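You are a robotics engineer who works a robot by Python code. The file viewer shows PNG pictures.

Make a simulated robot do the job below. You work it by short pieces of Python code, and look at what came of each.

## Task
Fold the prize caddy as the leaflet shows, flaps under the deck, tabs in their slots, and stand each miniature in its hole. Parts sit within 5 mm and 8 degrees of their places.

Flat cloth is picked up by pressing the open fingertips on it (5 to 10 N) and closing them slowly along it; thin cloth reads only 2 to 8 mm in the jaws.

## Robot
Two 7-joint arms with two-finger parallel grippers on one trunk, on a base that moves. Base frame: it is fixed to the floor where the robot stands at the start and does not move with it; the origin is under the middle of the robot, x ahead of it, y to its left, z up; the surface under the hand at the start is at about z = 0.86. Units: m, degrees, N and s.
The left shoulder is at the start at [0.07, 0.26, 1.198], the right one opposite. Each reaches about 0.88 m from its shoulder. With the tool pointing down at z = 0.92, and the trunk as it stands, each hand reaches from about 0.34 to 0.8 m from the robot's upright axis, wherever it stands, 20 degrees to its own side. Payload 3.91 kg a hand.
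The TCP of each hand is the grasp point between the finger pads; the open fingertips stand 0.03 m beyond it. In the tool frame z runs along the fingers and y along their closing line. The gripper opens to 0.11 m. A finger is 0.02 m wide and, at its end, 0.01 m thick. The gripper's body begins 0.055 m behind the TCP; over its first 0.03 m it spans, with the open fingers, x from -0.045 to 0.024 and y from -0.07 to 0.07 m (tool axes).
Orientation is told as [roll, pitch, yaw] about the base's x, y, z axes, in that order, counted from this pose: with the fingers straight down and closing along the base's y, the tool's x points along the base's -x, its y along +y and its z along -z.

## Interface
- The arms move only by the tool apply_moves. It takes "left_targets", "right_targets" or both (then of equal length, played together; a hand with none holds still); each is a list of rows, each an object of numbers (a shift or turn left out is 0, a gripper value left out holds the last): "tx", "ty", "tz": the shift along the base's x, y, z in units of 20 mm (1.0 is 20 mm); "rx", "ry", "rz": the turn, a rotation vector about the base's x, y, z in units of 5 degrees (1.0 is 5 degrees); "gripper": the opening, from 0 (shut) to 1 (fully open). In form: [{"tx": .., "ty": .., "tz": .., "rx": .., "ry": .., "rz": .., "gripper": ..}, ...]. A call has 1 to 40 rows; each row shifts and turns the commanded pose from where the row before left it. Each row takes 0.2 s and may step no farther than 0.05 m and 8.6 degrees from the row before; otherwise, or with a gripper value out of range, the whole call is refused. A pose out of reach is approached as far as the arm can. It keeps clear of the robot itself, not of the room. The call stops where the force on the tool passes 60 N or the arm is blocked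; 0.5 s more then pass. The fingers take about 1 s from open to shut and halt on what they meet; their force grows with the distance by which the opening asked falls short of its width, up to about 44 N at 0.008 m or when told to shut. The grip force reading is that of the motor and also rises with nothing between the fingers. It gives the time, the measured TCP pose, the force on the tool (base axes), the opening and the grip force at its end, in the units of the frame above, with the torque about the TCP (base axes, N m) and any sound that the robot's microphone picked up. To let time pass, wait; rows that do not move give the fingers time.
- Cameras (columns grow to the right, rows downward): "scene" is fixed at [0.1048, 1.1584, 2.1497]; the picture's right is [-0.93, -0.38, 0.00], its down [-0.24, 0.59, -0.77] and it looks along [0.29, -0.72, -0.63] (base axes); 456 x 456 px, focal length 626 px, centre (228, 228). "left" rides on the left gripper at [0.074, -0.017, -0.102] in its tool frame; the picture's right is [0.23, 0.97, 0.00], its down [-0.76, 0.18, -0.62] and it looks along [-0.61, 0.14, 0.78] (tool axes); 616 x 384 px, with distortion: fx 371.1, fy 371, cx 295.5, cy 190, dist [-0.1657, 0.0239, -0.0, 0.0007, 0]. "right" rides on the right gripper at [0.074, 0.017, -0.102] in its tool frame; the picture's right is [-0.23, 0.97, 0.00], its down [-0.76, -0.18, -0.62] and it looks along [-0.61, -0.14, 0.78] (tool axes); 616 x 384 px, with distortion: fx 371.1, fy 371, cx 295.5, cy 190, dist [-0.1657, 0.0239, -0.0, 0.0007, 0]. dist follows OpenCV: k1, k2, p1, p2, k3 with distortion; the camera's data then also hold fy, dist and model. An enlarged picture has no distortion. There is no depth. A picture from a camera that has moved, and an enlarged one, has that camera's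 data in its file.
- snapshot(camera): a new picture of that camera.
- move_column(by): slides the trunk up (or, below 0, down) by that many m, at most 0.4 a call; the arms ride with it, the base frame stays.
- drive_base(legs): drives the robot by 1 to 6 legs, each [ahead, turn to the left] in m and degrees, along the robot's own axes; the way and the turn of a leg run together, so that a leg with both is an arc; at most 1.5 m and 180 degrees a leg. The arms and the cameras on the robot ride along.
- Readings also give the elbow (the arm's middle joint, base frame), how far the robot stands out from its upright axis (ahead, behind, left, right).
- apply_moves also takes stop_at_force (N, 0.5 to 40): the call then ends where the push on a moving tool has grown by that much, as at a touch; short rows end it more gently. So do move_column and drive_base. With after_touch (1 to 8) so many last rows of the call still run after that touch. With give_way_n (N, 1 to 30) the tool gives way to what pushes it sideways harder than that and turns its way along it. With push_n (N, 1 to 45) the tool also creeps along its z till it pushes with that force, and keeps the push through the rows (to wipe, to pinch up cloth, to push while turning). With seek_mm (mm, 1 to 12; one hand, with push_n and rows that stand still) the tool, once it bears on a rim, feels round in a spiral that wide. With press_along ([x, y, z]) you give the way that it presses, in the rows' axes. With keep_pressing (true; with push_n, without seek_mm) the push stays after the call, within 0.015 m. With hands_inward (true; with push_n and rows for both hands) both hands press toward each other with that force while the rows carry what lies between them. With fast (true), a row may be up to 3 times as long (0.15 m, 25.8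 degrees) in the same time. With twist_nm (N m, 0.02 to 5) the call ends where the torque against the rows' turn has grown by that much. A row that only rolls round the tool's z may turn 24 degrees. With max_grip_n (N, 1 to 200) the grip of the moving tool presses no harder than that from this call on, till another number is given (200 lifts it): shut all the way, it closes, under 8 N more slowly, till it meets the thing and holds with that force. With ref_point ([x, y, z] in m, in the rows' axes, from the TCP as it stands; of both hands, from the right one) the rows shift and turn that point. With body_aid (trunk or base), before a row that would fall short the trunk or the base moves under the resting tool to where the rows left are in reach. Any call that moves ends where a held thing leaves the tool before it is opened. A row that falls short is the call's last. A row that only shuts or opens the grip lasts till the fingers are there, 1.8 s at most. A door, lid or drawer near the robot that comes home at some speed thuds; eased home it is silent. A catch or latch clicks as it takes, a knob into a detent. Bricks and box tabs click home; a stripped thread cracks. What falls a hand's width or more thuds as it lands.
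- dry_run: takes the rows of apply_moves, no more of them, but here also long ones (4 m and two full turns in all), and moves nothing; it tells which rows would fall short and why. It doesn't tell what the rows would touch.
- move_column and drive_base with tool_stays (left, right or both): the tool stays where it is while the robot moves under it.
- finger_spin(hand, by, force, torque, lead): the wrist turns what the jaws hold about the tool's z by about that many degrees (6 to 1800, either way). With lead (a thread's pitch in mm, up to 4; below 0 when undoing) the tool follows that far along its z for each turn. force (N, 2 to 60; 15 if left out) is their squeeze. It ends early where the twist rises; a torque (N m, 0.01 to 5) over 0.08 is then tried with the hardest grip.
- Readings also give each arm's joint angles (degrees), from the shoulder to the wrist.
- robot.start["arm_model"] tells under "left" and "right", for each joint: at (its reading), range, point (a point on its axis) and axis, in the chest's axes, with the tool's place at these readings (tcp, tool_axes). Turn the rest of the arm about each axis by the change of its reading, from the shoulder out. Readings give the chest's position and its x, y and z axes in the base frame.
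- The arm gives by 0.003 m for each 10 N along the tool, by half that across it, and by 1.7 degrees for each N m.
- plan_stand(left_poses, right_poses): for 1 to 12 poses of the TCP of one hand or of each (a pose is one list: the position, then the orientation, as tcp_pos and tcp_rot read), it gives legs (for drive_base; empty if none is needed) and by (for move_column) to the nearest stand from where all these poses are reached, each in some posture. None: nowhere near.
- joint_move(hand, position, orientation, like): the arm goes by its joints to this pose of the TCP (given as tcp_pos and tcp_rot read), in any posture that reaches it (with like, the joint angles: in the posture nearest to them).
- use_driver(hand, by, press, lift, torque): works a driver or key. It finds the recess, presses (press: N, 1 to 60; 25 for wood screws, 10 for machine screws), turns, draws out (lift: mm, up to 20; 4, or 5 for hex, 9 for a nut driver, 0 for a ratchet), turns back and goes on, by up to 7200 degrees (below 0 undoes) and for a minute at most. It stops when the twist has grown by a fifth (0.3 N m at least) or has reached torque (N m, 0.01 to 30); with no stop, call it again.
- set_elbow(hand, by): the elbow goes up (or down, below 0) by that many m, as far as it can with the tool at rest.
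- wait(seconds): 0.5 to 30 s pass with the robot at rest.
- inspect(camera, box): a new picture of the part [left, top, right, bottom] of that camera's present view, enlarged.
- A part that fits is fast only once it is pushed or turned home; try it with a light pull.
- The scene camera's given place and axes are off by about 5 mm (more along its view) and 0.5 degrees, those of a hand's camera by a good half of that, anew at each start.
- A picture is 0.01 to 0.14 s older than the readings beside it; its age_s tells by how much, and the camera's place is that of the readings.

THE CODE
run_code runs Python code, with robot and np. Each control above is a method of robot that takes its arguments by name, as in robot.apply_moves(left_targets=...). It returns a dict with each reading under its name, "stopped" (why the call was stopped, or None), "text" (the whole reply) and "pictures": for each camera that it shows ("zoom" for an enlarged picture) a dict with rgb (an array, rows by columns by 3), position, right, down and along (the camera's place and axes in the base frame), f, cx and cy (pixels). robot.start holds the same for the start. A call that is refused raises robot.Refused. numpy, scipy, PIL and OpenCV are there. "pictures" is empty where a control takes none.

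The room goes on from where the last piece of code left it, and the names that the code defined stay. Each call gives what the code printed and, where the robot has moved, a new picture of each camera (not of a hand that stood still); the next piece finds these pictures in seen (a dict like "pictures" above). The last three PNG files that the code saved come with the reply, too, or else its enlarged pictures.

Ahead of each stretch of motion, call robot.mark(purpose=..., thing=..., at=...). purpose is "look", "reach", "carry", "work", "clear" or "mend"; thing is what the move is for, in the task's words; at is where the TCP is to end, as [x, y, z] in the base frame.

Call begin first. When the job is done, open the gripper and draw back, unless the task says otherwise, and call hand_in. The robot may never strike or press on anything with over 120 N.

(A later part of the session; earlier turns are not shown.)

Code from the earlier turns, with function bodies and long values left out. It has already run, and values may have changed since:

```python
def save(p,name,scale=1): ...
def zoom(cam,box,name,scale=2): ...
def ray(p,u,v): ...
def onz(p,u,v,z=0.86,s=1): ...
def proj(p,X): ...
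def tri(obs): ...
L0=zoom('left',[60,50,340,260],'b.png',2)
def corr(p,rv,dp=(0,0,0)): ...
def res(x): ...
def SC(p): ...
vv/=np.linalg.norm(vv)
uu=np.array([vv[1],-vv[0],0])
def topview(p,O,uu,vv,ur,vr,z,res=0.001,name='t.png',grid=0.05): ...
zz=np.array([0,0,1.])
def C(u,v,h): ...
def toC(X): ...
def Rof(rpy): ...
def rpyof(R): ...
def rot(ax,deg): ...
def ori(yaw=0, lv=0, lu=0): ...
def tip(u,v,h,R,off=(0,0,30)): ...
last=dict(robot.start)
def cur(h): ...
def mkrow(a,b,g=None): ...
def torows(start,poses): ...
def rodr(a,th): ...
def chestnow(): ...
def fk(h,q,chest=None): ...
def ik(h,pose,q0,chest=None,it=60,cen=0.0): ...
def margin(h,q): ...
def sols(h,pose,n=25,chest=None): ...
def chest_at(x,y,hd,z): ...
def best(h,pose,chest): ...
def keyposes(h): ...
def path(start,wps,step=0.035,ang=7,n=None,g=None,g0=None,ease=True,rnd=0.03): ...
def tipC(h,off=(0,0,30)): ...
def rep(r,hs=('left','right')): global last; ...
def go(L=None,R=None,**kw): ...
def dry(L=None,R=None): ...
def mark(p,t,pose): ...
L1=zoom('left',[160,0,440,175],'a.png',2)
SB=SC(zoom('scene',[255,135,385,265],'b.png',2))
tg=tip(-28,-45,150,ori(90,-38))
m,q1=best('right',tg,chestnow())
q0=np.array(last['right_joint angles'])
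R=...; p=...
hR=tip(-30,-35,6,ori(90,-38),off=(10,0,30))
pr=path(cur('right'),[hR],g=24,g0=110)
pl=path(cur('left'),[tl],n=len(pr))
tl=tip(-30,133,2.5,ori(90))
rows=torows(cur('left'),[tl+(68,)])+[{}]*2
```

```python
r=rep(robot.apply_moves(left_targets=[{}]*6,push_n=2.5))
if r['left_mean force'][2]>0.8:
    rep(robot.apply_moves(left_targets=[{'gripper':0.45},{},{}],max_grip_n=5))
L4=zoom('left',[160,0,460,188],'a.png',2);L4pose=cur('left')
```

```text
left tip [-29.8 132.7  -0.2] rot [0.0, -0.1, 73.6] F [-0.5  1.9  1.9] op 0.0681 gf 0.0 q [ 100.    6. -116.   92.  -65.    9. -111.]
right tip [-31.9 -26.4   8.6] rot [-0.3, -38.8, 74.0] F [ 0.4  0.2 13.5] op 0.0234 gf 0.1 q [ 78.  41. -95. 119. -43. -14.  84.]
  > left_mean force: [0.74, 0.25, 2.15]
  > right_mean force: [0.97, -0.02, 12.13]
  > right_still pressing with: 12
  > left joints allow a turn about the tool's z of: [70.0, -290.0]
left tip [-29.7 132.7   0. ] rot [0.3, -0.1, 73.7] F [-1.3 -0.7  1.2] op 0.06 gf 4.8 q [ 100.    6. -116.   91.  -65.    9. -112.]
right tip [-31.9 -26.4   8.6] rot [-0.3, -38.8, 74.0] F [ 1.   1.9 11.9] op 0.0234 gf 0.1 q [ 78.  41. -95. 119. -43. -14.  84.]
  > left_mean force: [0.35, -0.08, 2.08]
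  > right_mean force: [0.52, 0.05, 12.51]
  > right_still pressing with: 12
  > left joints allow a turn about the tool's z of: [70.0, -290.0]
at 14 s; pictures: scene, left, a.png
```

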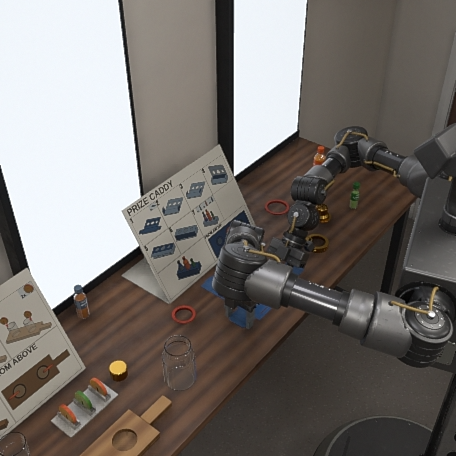

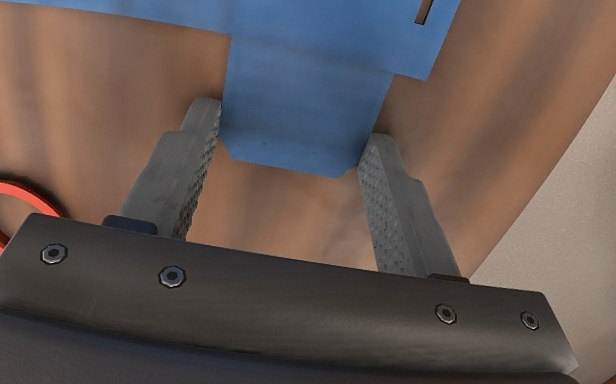

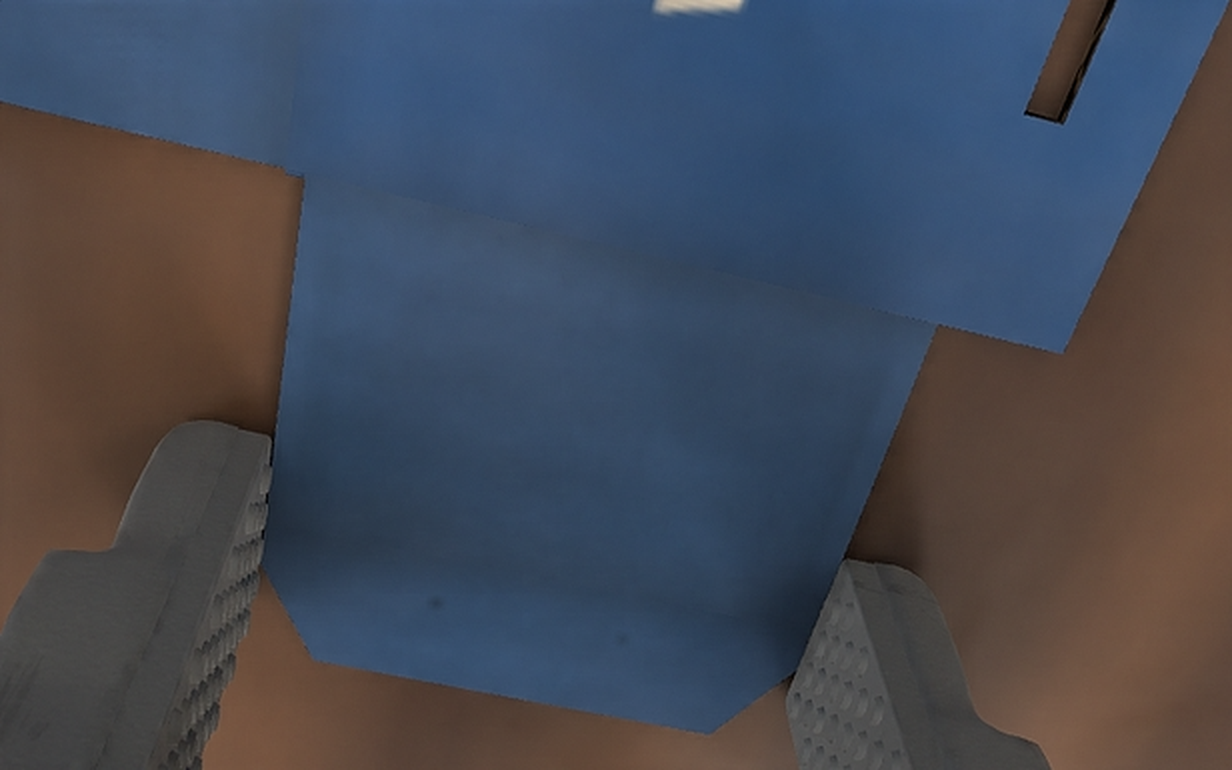

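```python
def wallarc(p0,hinge,s,r,ths,leans):
    # p0: pose at the pinch; pinched point r mm from the hinge
    X0=hinge+s*vv*r/1000; out=[]
    for th,ln in zip(ths,leans):
        X=hinge+rot(uu,s*th)@(X0-hinge);Q=rot(uu,s*ln)
        out.append((X+Q@(p0[0]-X0),Q@p0[1]))
    return out
pL0=cur('left');hingeL=C(-30,97,1)
ths=[3,8,14,20,27,34,41,47,51];leans=[3,8,14,18,20,20,20,20,20]
pl=wallarc(pL0,hingeL,1,39,ths,leans)
pl=[(p+zz*0.0005,R) for p,R in pl]
if dry(L=pl+wallarc(pL0,hingeL,1,39,[70,90,110],[20]*3)):
    mark('work','fold up the left end wall',pl[-1]);r=go(L=pl+[pl[-1]]*2)
    print(r['left_torque'])
    L5=zoom('left',[160,0,460,188],'a.png',2);zoom('scene',[215,275,285,345],'b.png',2)
```

```text
dry: every row is in reach
STOPPED stopped in row 6 (left hand): the held thing left the tool; the commanded pose is now the measured one
left tip [-28.8 128.9  16.6] rot [0.2, -20.0, 73.8] F [ 0.2  0.2 -0.5] op 0.0499 gf 0.1 q [ 105.  -11. -124.   85.  -75.   13. -105.]
right tip [-31.8 -26.4   8.6] rot [-0.4, -38.8, 73.9] F [ 1.  -0.  13.2] op 0.0234 gf 0.1 q [ 78.  41. -95. 119. -43. -14.  84.]
  > right_still pressing with: 12
  > left joints allow a turn about the tool's z of: [80.0, -280.0]
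  > stopped in row 6 (left hand): the held thing left the tool; the commanded pose is now the measured one
[-0.02, 0.0, 0.0]
at 16 s; pictures: scene, left, a.png, b.png
```

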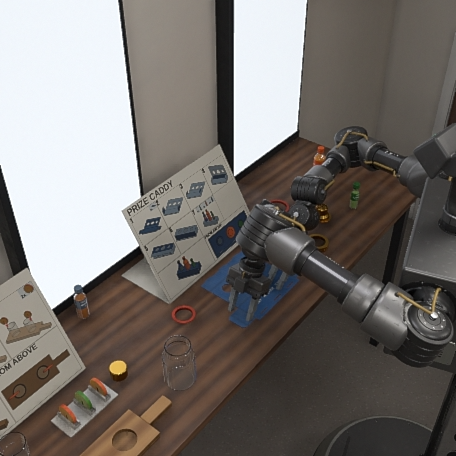

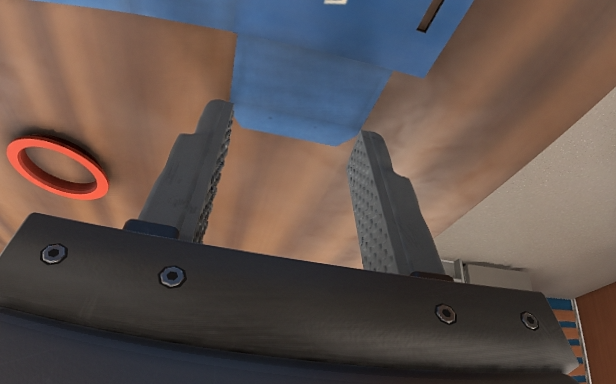

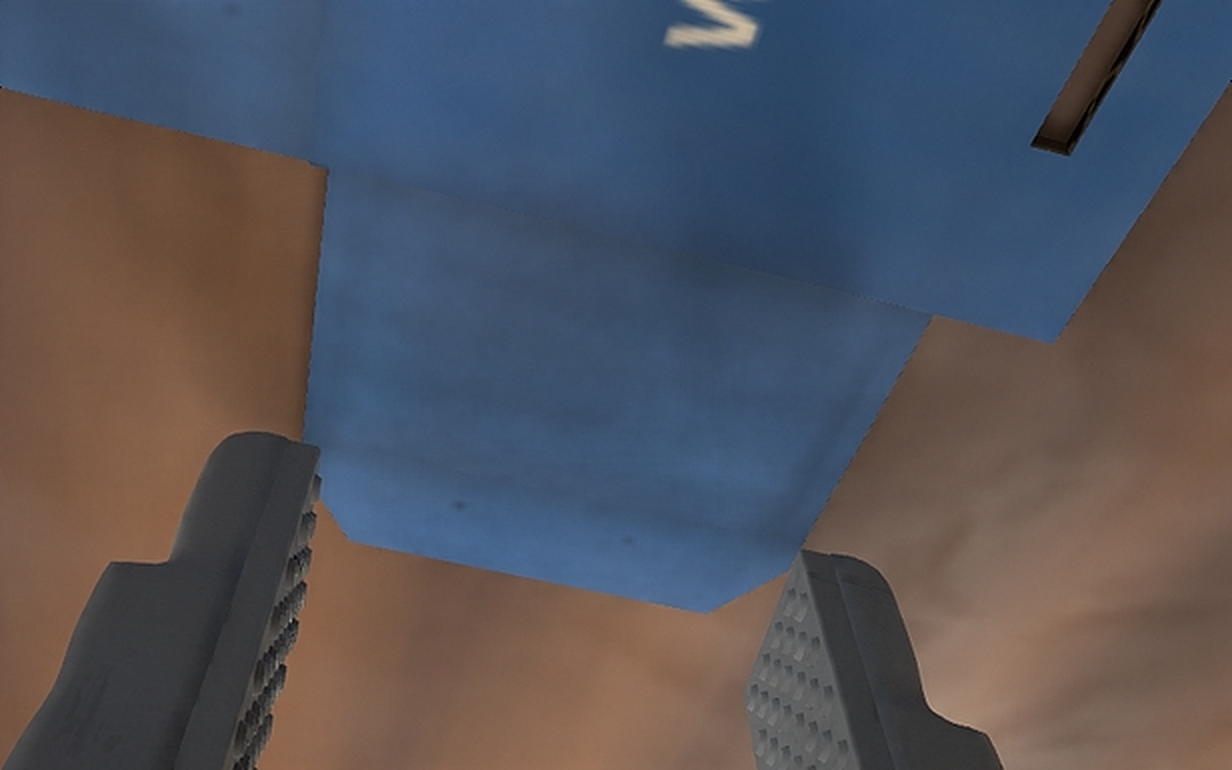

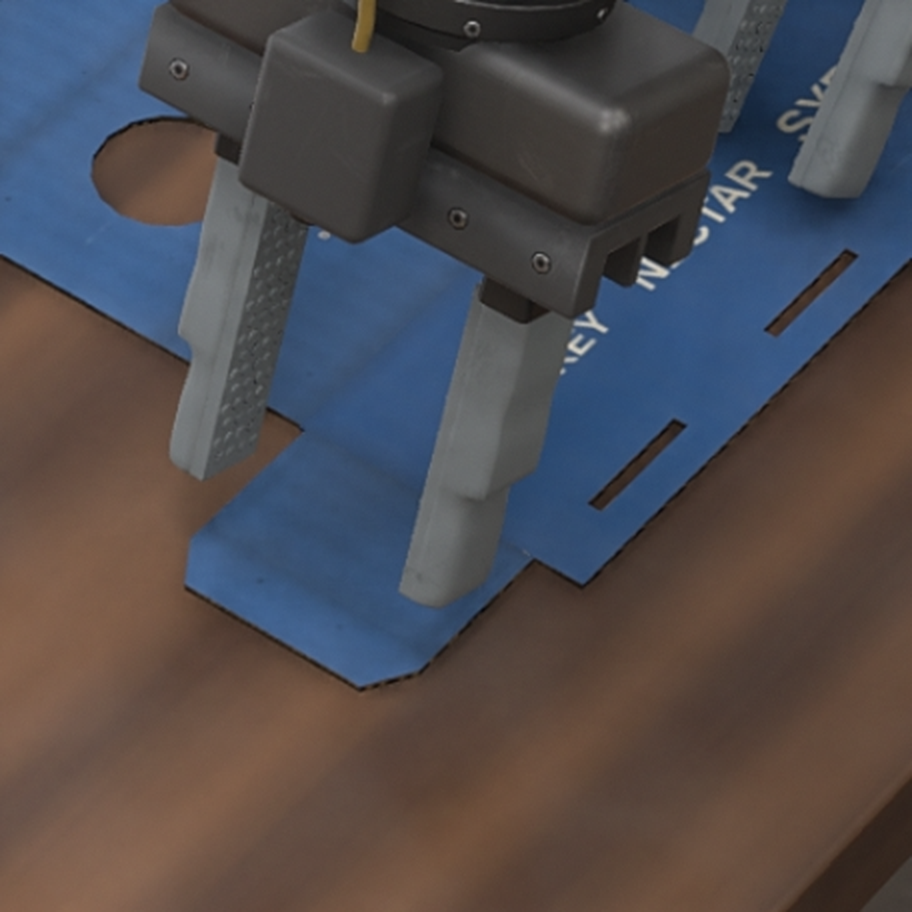

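```python
for nm,(a,b) in dict(c1=(351,541),c2=(709,611),h1=(328,168),h2=(932,317),fl=(1056,343)).items(): print(nm,np.round(toC(onz(L5,a,b,z=0.8615,s=2)),1))
mark('mend','left end wall of the caddy',tip(-30,132,0,ori(90)))
pl=path(cur('left'),[tip(-30,131,9,ori(90,-6)),tip(-30,132,1.0,ori(90))],step=0.004,ang=5,g=68,rnd=0.003)
go(L=pl)
r=rep(robot.apply_moves(left_targets=[{}]*6,push_n=4),['left'])
rep(robot.apply_moves(left_targets=[{'gripper':0.45},{},{}],max_grip_n=12),['left'])
pL0=cur('left')
pl=wallarc(pL0,hingeL,1,39,[1.5,3,4.5,6],[1.5,3,4.5,6])
pl=[(p+zz*0.001,R) for p,R in pl]
mark('work','fold up the left end wall',pl[-1]);r=go(L=pl+[pl[-1]]*4)
L5=zoom('left',[160,0,460,188],'a.png',2);zoom('scene',[222,290,272,340],'b.png',2)
```

```text
c1 [ -8.1 150.5   1.5]
c2 [-54.9 150.    1.5]
h1 [-0.9 98.5  1.5]
h2 [-61.5  98.8   1.5]
fl [-74.8  98.4   1.5]
left tip [-30.4 131.4   2.4] rot [0.1, 0.1, 73.9] F [ 0.6  0.3 -0.2] op 0.0679 gf 0.0 q [ 102.    6. -119.   92.  -62.   11. -110.]
right tip [-31.7 -26.4   8.6] rot [-0.5, -38.8, 73.8] F [ 0.6  0.6 12.8] op 0.0234 gf 0.1 q [ 78.  41. -95. 119. -43. -14.  84.]
  > right_still pressing with: 12
  > left joints allow a turn about the tool's z of: [70.0, -290.0]
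left tip [-30.7 129.7  -0.1] rot [-0.1, 0.0, 73.8] F [-0.6  0.6  3.2] op 0.0678 gf 0.0 q [ 101.    5. -119.   92.  -62.   10. -110.]
  > left_mean force: [-0.23, 0.35, 2.28]
  > right_mean force: [0.89, 0.03, 12.26]
  > right_still pressing with: 12
  > left joints allow a turn about the tool's z of: [70.0, -290.0]
left tip [-30.7 129.9  -0.1] rot [0.0, 0.0, 73.8] F [0.8 1.  3.9] op 0.0597 gf 12.7 q [ 101.    5. -119.   92.  -62.   10. -110.]
  > left_mean force: [0.81, 0.21, 4.3]
  > right_mean force: [0.56, -0.07, 12.44]
  > right_still pressing with: 12
  > left joints allow a turn about the tool's z of: [70.0, -290.0]
left tip [-29.7 130.2   3.4] rot [0.0, -5.9, 74.0] F [ 1.8 -0.3 -0.4] op 0.0597 gf 12.6 q [ 102.    1. -120.   91.  -66.   10. -107.]
right tip [-31.9 -26.4   8.7] rot [-0.3, -38.9, 74.0] F [ 0.3  0.2 13.1] op 0.0234 gf 0.0 q [ 78.  41. -95. 119. -43. -14.  84.]
  > left_mean force: [1.02, -0.41, -0.97]
  > right_mean force: [0.25, -0.21, 12.74]
  > right_still pressing with: 12
  > left joints allow a turn about the tool's z of: [70.0, -280.0]
at 22 s; pictures: scene, left, a.png, b.png
```

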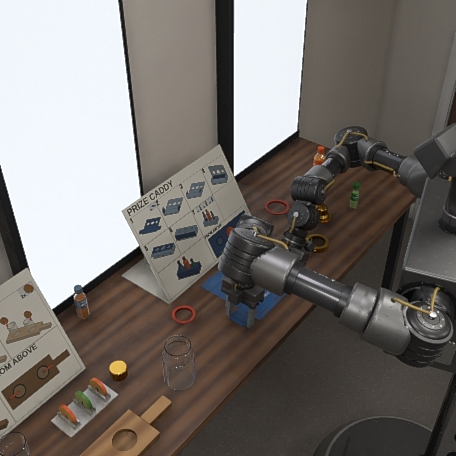

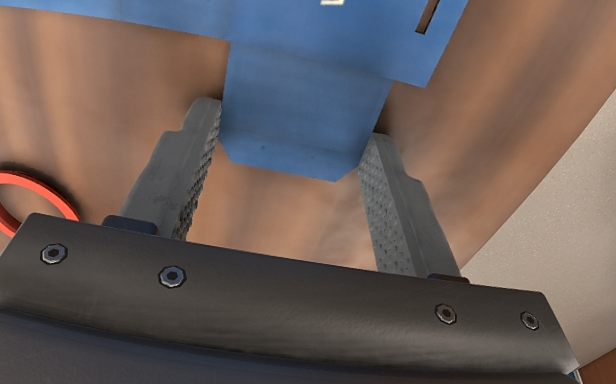

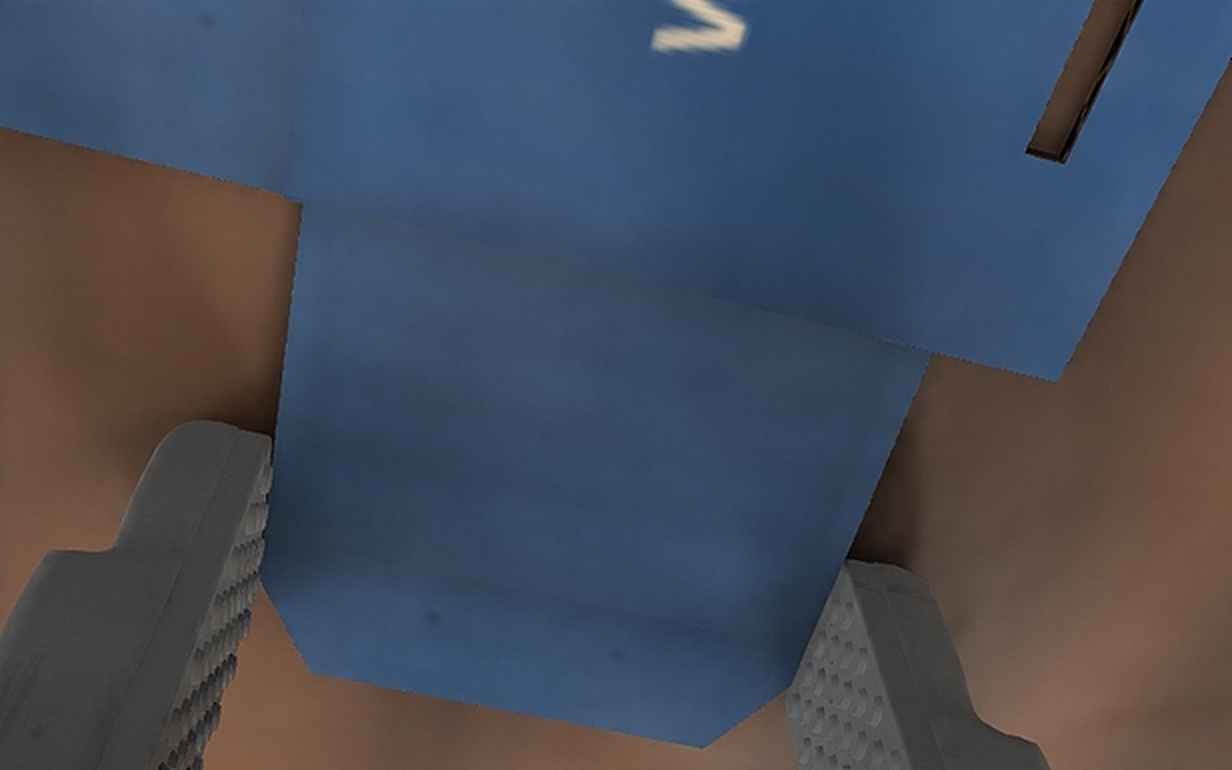

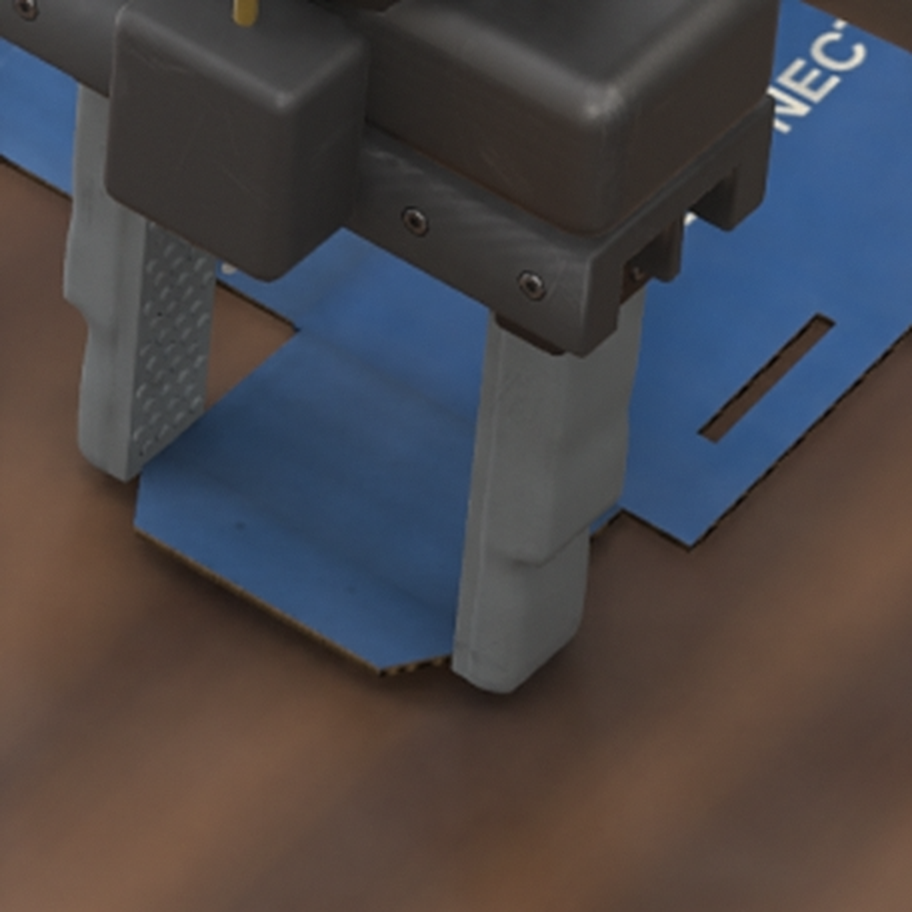

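```python
hingeL=C(-30,97.8,1)
pL0=cur('left')
ths=np.arange(2.5,35.1,2.5)
dry(L=wallarc(pL0,hingeL,1,39,ths,ths))
ths=[2,4.5,7,9.5,12,14.5,17,19]
pl=wallarc(pL0,hingeL,1,39,ths,ths)
mark('work','fold up the left end wall',pl[-1]);r=go(L=pl+[pl[-1]]*3);print(r['left_torque'])
L5=zoom('left',[160,0,460,188],'a.png',2);zoom('scene',[222,285,272,335],'b.png',2)
```

```text
dry: every row is in reach
left tip [-29.9 128.6  13.3] rot [0.1, -25.0, 73.8] F [-1.9 -0.2 -1.2] op 0.0597 gf 12.9 q [ 104.  -15. -127.   83.  -76.   14. -104.]
right tip [-31.8 -26.4   8.7] rot [-0.5, -38.9, 73.9] F [ 1.1  0.9 12.7] op 0.0234 gf 0.0 q [ 78.  41. -95. 119. -43. -14.  84.]
  > left_mean force: [-1.32, 0.4, -0.87]
  > right_mean force: [0.12, 0.27, 12.69]
  > right_still pressing with: 12
  > left joints allow a turn about the tool's z of: [70.0, -270.0]
[0.01, 0.07, 0.0]
at 25 s; pictures: scene, left, a.png, b.png
```

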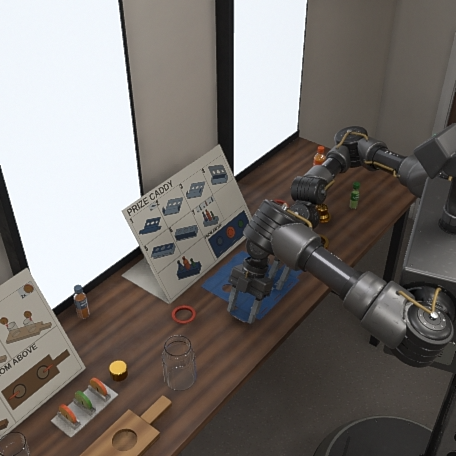

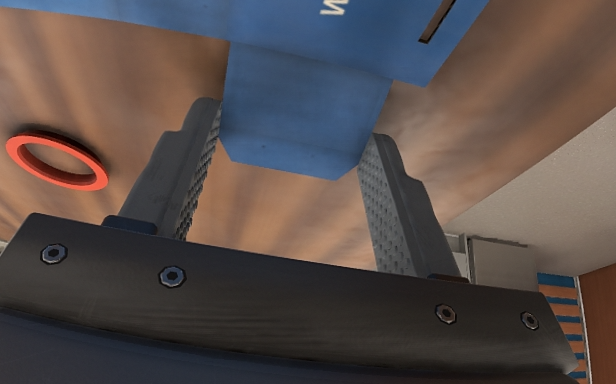

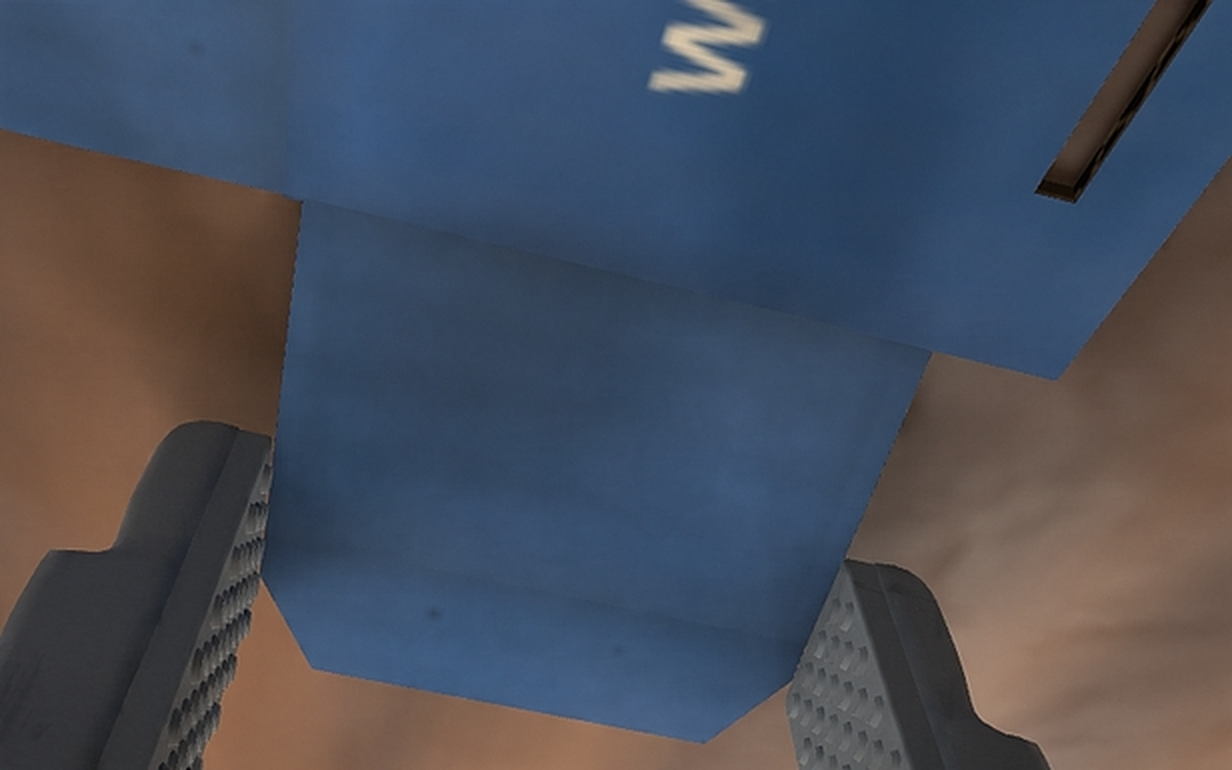

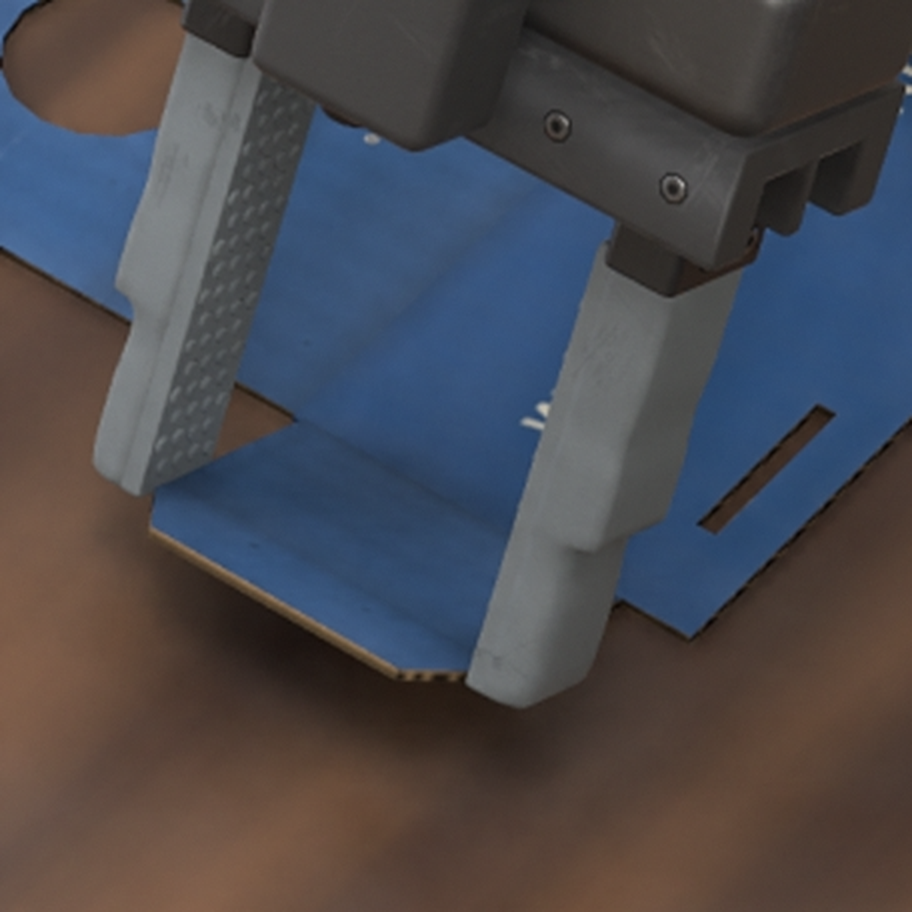

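```python
def wallarc2(p0,hinge,s,r,th0,ths,dleans,dr=None):
    X0=hinge+rot(uu,s*th0)@(s*vv*r/1000); out=[]
    for i,(th,ln) in enumerate(zip(ths,dleans)):
        rr=r+(0 if dr is None else dr[i])
        X=hinge+rot(uu,s*th)@(s*vv*rr/1000);Q=rot(uu,s*ln)
        out.append((X+Q@(p0[0]-X0),Q@p0[1]))
    return out
pL0=cur('left')
ths=np.linspace(27,46,8)
pl=wallarc2(pL0,hingeL,1,39,25,ths,np.linspace(0,-2,8))
mark('work','fold up the left end wall',pl[-1]);r=go(L=pl+[pl[-1]]*3,max_grip_n=10);print(r['left_torque'])
L5=zoom('left',[160,0,460,188],'a.png',2);zoom('scene',[222,265,292,335],'b.png',2)
```

```text
STOPPED stopped in row 5 (left hand): the held thing left the tool; the commanded pose is now the measured one
left tip [-31.1 124.4  20.6] rot [0.0, -24.2, 73.8] F [-0.1 -0.8  0.4] op 0.0508 gf 0.0 q [ 105.  -15. -126.   83.  -76.   15. -104.]
right tip [-31.9 -26.4   8.6] rot [-0.3, -38.8, 73.9] F [-0.8  0.2 11.6] op 0.0234 gf 0.0 q [ 78.  41. -95. 119. -43. -14.  84.]
  > right_still pressing with: 12
  > left joints allow a turn about the tool's z of: [70.0, -270.0]
  > stopped in row 5 (left hand): the held thing left the tool; the commanded pose is now the measured one
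[0.0, 0.02, 0.01]
at 26 s; pictures: scene, left, a.png, b.png
```

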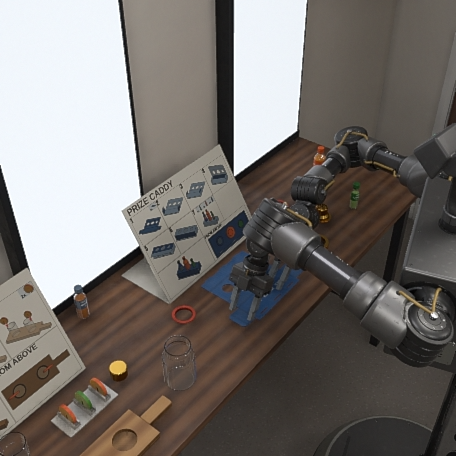

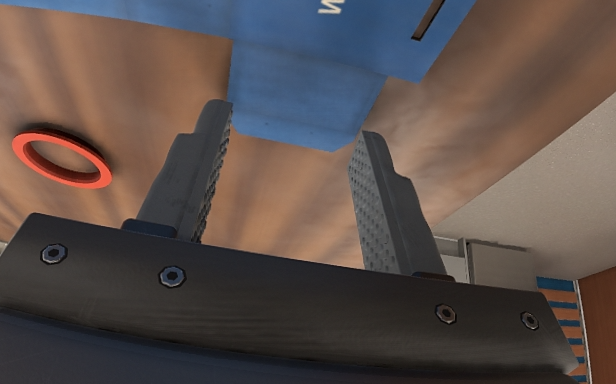

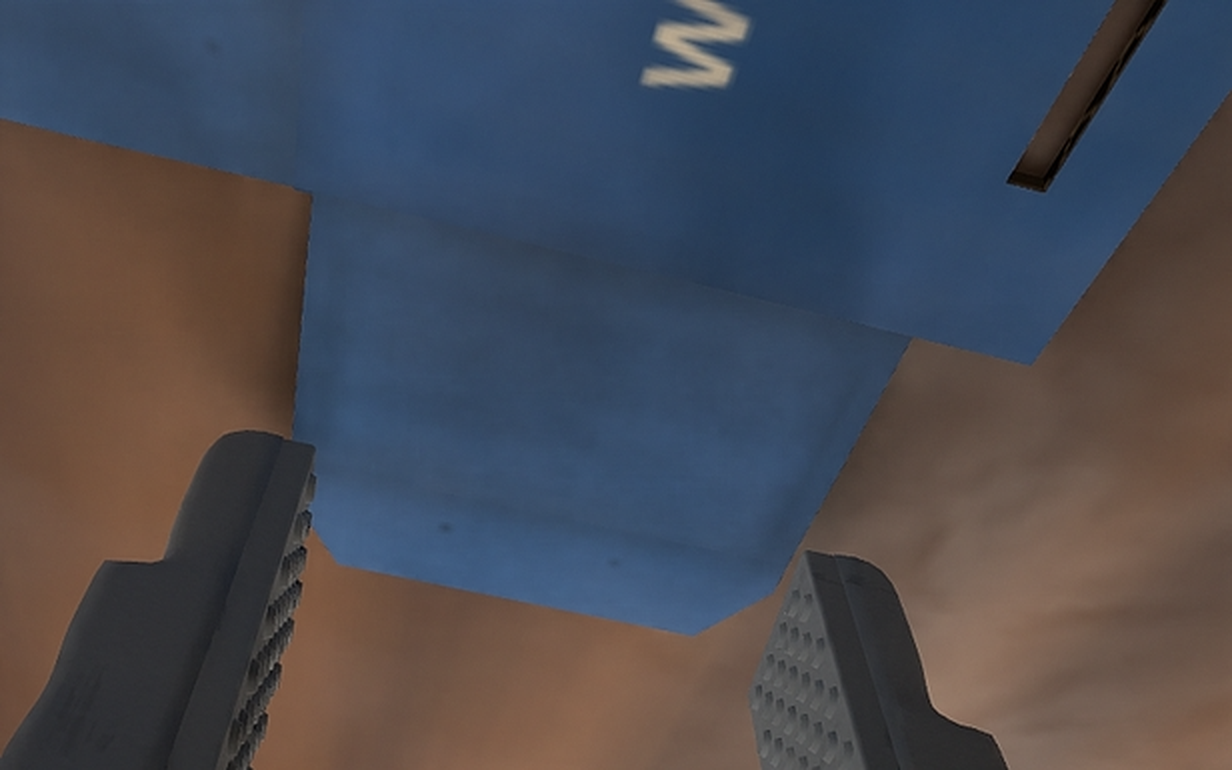

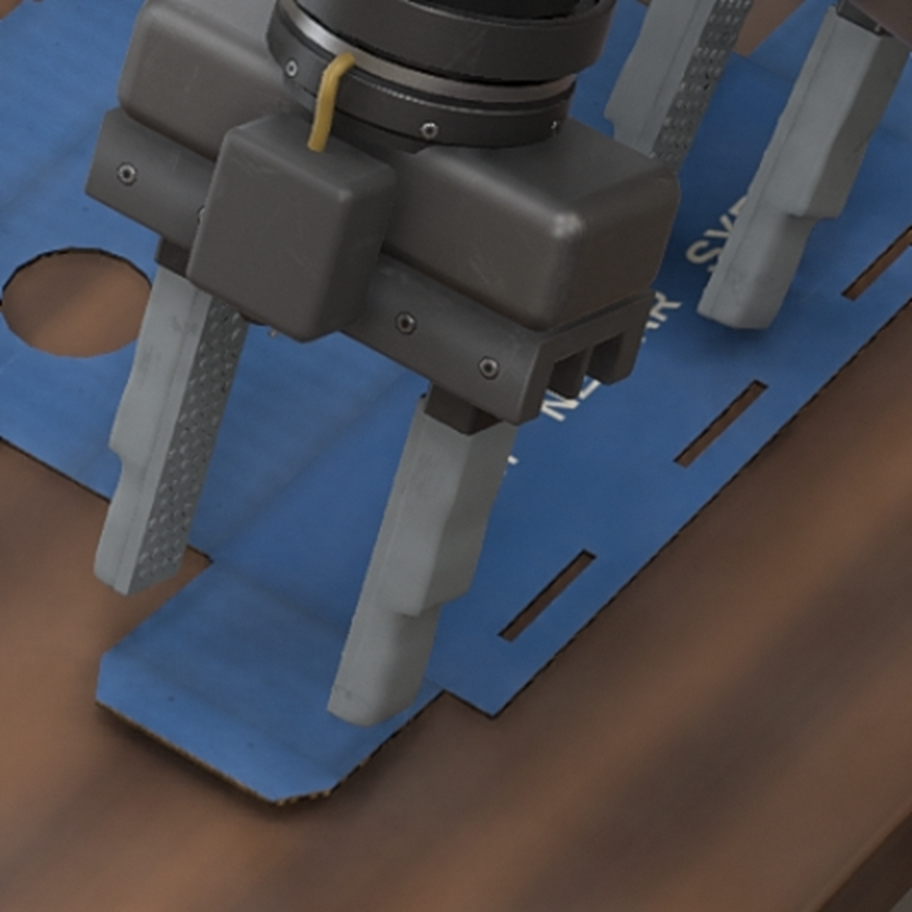

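```python
def oncirc(p,a,b,hinge,s,r,sc_=2):
    # angle of a point r mm from an end hinge (axis uu), seen at pixel a,b
    o,d=ray(p,a/sc_,b/sc_);o2=np.array([(o-hinge)@vv*s,(o-hinge)[2]]);d2=np.array([d@vv*s,d[2]])
    ts=np.roots([d2@d2,2*o2@d2,o2@o2-(r/1000)**2]);out=[]
    for t in np.real(ts):
        x=o2+t*d2;out.append((round(float(np.degrees(np.arctan2(x[1],x[0]))),1),round(float(toC(o+t*d)[0]),1)))
    return out
for nm,(a,b) in dict(h1=(312,193),h2=(912,339),fl=(1033,365)).items(): print(nm,np.round(toC(onz(L5,a,b,z=0.8615,s=2)),1))
h=(onz(L5,312,193,z=0.8615,s=2)+onz(L5,912,339,z=0.8615,s=2))/2
print(oncirc(L5,337,563,h,1,51.6),oncirc(L5,694,635,h,1,51.6))
```

```text
h1 [ 0.4 97.8  1.5]
h2 [-60.2  98.1   1.5]
fl [-73.2  97.7   1.5]
[(5.4, -6.7), (104.7, -9.3)] [(5.4, -53.5), (104.7, -35.5)]
at 26 s; pictures: none, as the robot has not moved
```

```python
E=(-10,0,30)
tg=tip(-30,131.5,0.3,ori(90,38),off=E)
mark('mend','left end wall of the caddy',tg)
pl=path(cur('left'),[tip(-30,131.5,12,ori(90,15),off=E),tg],step=0.01,ang=6,g=68,rnd=0.003)
pl2=wallarc(tg,hingeL,1,33,np.arange(10,61,10),np.arange(10,61,10))
if dry(L=pl+pl2):
    go(L=pl);print(tipC('left',E))
    L5=zoom('left',[160,0,460,188],'a.png',2)
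```

```text
dry: every row is in reach
left tip [-29.7 121.8   5.6] rot [-0.3, 38.2, 73.5] F [ 1.  -1.1  2.1] op 0.0676 gf 0.0 q [  90.   27. -111.   92.  -39.   24. -126.]
right tip [-32.  -26.4   8.6] rot [-0.4, -38.8, 73.9] F [-0.3  0.5 12.8] op 0.0234 gf 0.2 q [ 78.  41. -95. 119. -43. -14.  84.]
  > right_still pressing with: 12
  > left joints allow a turn about the tool's z of: [60.0, -310.0]
[-29.6543 129.7012  -0.5595]
at 29 s; pictures: scene, left, a.png
```

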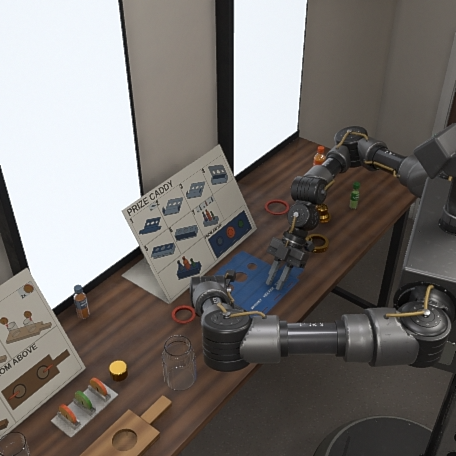

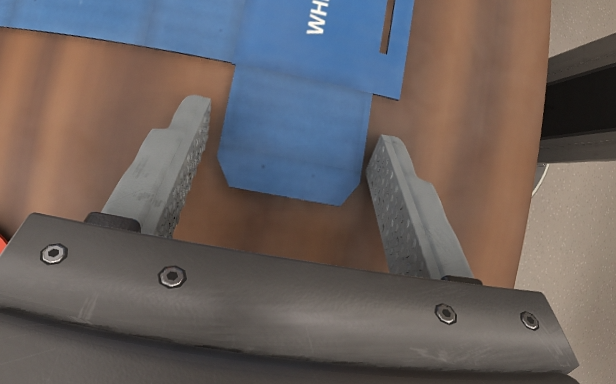

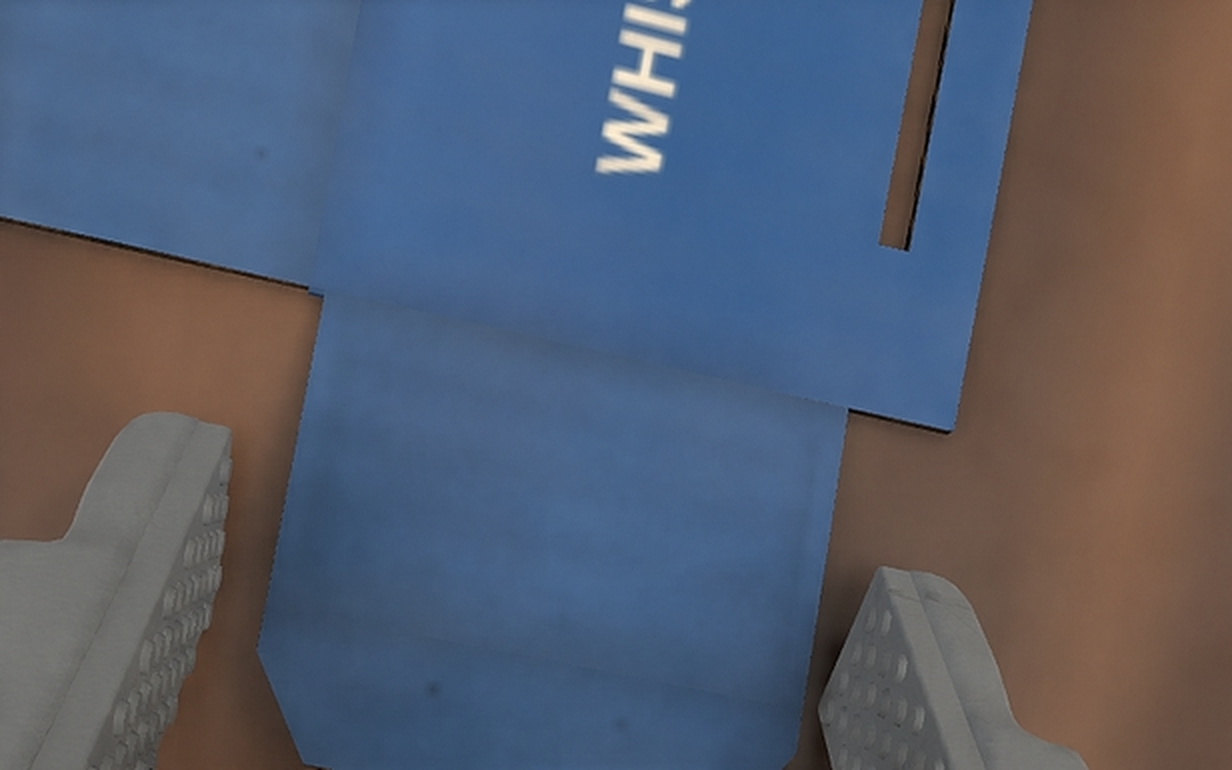

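```python
for nm,(a,b) in dict(h1=(324,295),h2=(848,409)).items(): print(nm,np.round(toC(onz(L5,a,b,z=0.8615,s=2)),1))
p,R=cur('left')
mark('work','fold up the left end wall',pl2[-1])
go(L=[(p-uu*0.001+zz*0.0003,R,50)]*2+[(p-uu*0.001+zz*0.0003,R)]*2,max_grip_n=12)
pL0=cur('left')
if last['left_opening']>0.057 and last['left_grip_force']>8:
    ths=np.r_[1.5,np.linspace(4,58,19),60]
    pl=wallarc(pL0,hingeL,1,33,ths,ths)
    r=go(L=pl+[pl[-1]]*2);print(r['left_torque'])
L5=zoom('left',[160,0,460,188],'a.png',2);zoom('scene',[222,265,292,335],'b.png',2)
```

```text
h1 [ -1.  100.2   1.5]
h2 [-60.6  99.8   1.5]
left tip [-29.  122.6   6.3] rot [0.1, 38.3, 73.6] F [ 0.  -1.9  2.4] op 0.0601 gf 13.2 q [  90.   28. -111.   92.  -39.   24. -126.]
right tip [-31.9 -26.4   8.6] rot [-0.4, -38.8, 73.8] F [ 1.  -0.4 13. ] op 0.0234 gf 0.1 q [ 78.  41. -95. 119. -43. -14.  84.]
  > left_mean force: [-0.84, -0.74, 2.02]
  > right_mean force: [0.4, 0.27, 12.53]
  > right_still pressing with: 12
  > left joints allow a turn about the tool's z of: [60.0, -310.0]
left tip [-30.9 106.4  26.6] rot [0.1, -22.2, 73.9] F [-1.9  1.3  3.1] op 0.06 gf 12.4 q [ 106.  -15. -125.   83.  -76.   16. -103.]
right tip [-31.9 -26.3   8.6] rot [-0.6, -38.6, 73.9] F [ 2.   0.2 11.6] op 0.0234 gf 0.1 q [ 78.  41. -95. 119. -43. -14.  84.]
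  > left_mean force: [-0.71, 1.92, 2.8]
  > right_mean force: [0.8, -0.18, 12.28]
  > right_still pressing with: 12
  > left joints allow a turn about the tool's z of: [70.0, -270.0]
[0.12, 0.02, -0.1]
at 35 s; pictures: scene, left, a.png, b.png
```

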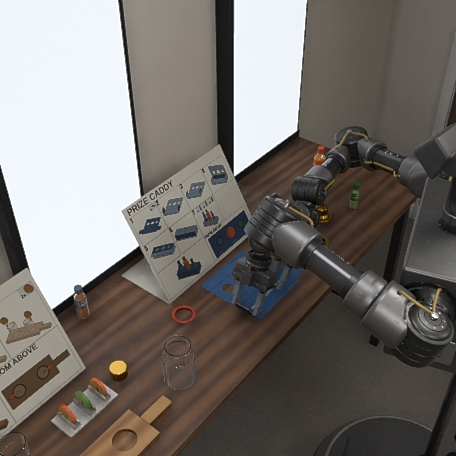

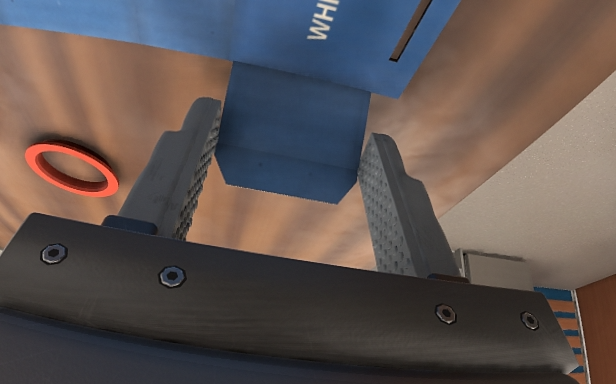

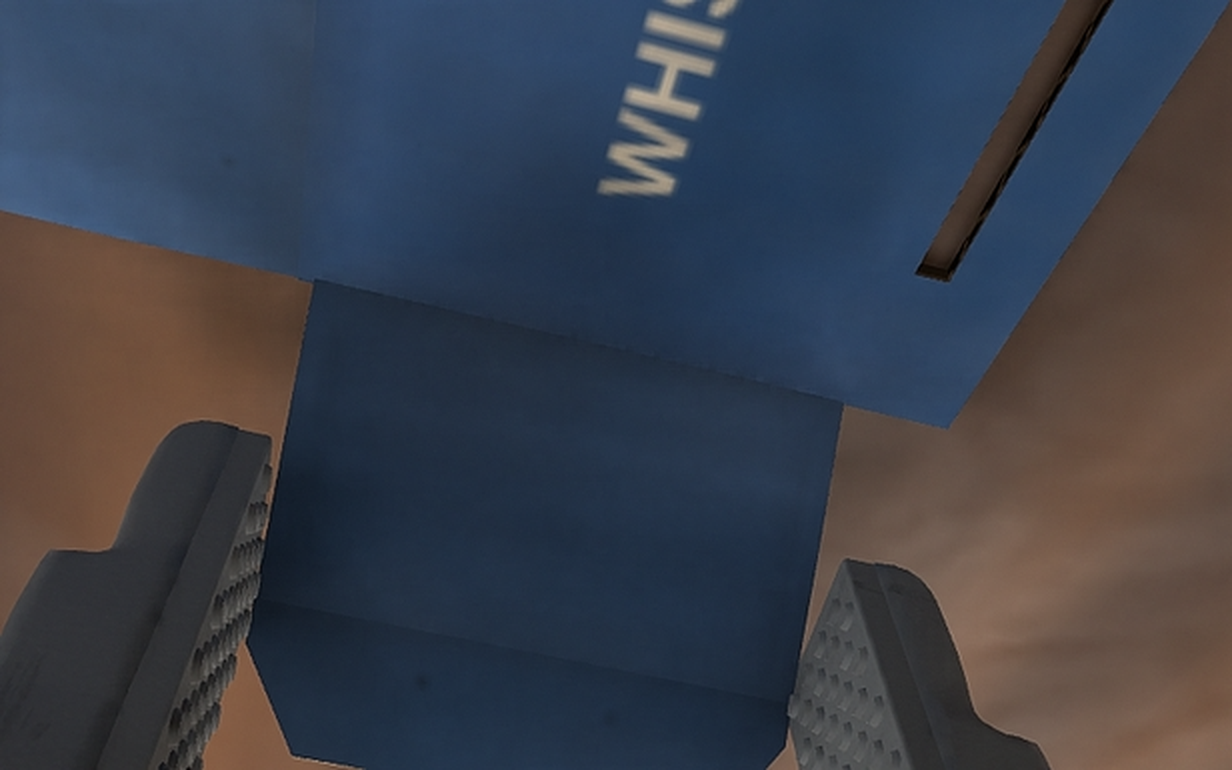

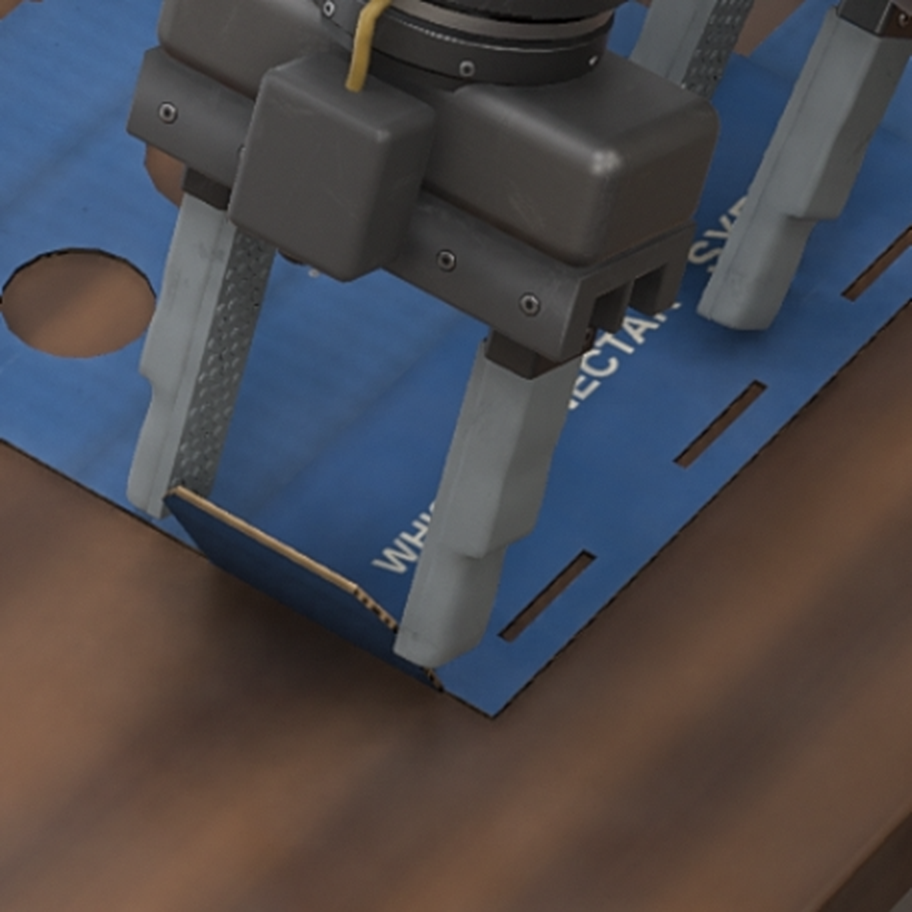

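```python
OBS=[('left',L0,dict(FL=(970,407),BL=(875,553),eL1=(955,435),FR=(383,126))),
     ('left',L1,dict(FL=(1041,214),BL=(367,49),eL1=(927,187))),
     ('left',L4,dict(FL=(1062,353),BL=(304,177),eL1=(937,325))),
     ('left',L5,dict(FL=(949,428),BL=(314,280),eL1=(844,403)))]
U=(10,0,30)
p,R=cur('left')
a=tip(-30,135,19,ori(90,38),off=U)
mark('reach','outside of the left end wall',a)
pl=[(p,R,70)]+path(cur('left'),[a],step=0.01,ang=7.5)
pl[-2]=pl[-2][:2]+(55,);pl[-1]=pl[-1][:2]+(26,)
b=tip(-30,90,26,ori(90,28),off=U)
pl2=[a+(26,)]+path(a,[tip(-30,118,24,ori(90,36),off=U),tip(-30,100,27,ori(90,31),off=U),b],step=0.005,rnd=0.004)
if dry(L=pl+pl2):
    go(L=pl)
    L6=zoom('left',[160,0,460,188],'c.png',2)
    mark('work','fold up the left end wall',b)
    r=go(L=pl2+[pl2[-1]]*2,stop_at_force=8);print(tipC('left',U))
    L7=zoom('left',[160,30,460,218],'a.png',2);S7=SC(zoom('scene',[222,265,292,335],'b.png',2))
```

```text
dry: every row is in reach
left tip [-29.7 142.   11.3] rot [-0.2, 38.4, 73.5] F [-0.2 -0.9 -0.1] op 0.0579 gf 0.1 q [  91.   29. -111.   91.  -40.   26. -128.]
right tip [-31.9 -26.3   8.6] rot [-0.5, -38.7, 73.8] F [ 0.8 -0.6 11.9] op 0.0234 gf 0.1 q [ 78.  41. -95. 120. -43. -14.  84.]
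  > right_still pressing with: 12
  > left joints allow a turn about the tool's z of: [60.0, -310.0]
left tip [-29.1 100.5  20.5] rot [0.1, 27.9, 73.8] F [-0.7  0.5  0.1] op 0.0277 gf 0.1 q [  95.   21. -111.   94.  -46.   18. -118.]
right tip [-31.8 -26.3   8.6] rot [-0.5, -38.7, 73.8] F [ 0.4 -0.4 13.3] op 0.0234 gf 0.0 q [ 78.  41. -95. 120. -43. -14.  84.]
  > left_mean force: [0.08, 0.64, 0.26]
  > right_mean force: [0.65, -0.63, 12.71]
  > right_still pressing with: 12
  > left joints allow a turn about the tool's z of: [60.0, -300.0]
[-29.0888  91.6723  25.1664]
at 41 s; pictures: scene, left, c.png, a.png, b.png
```

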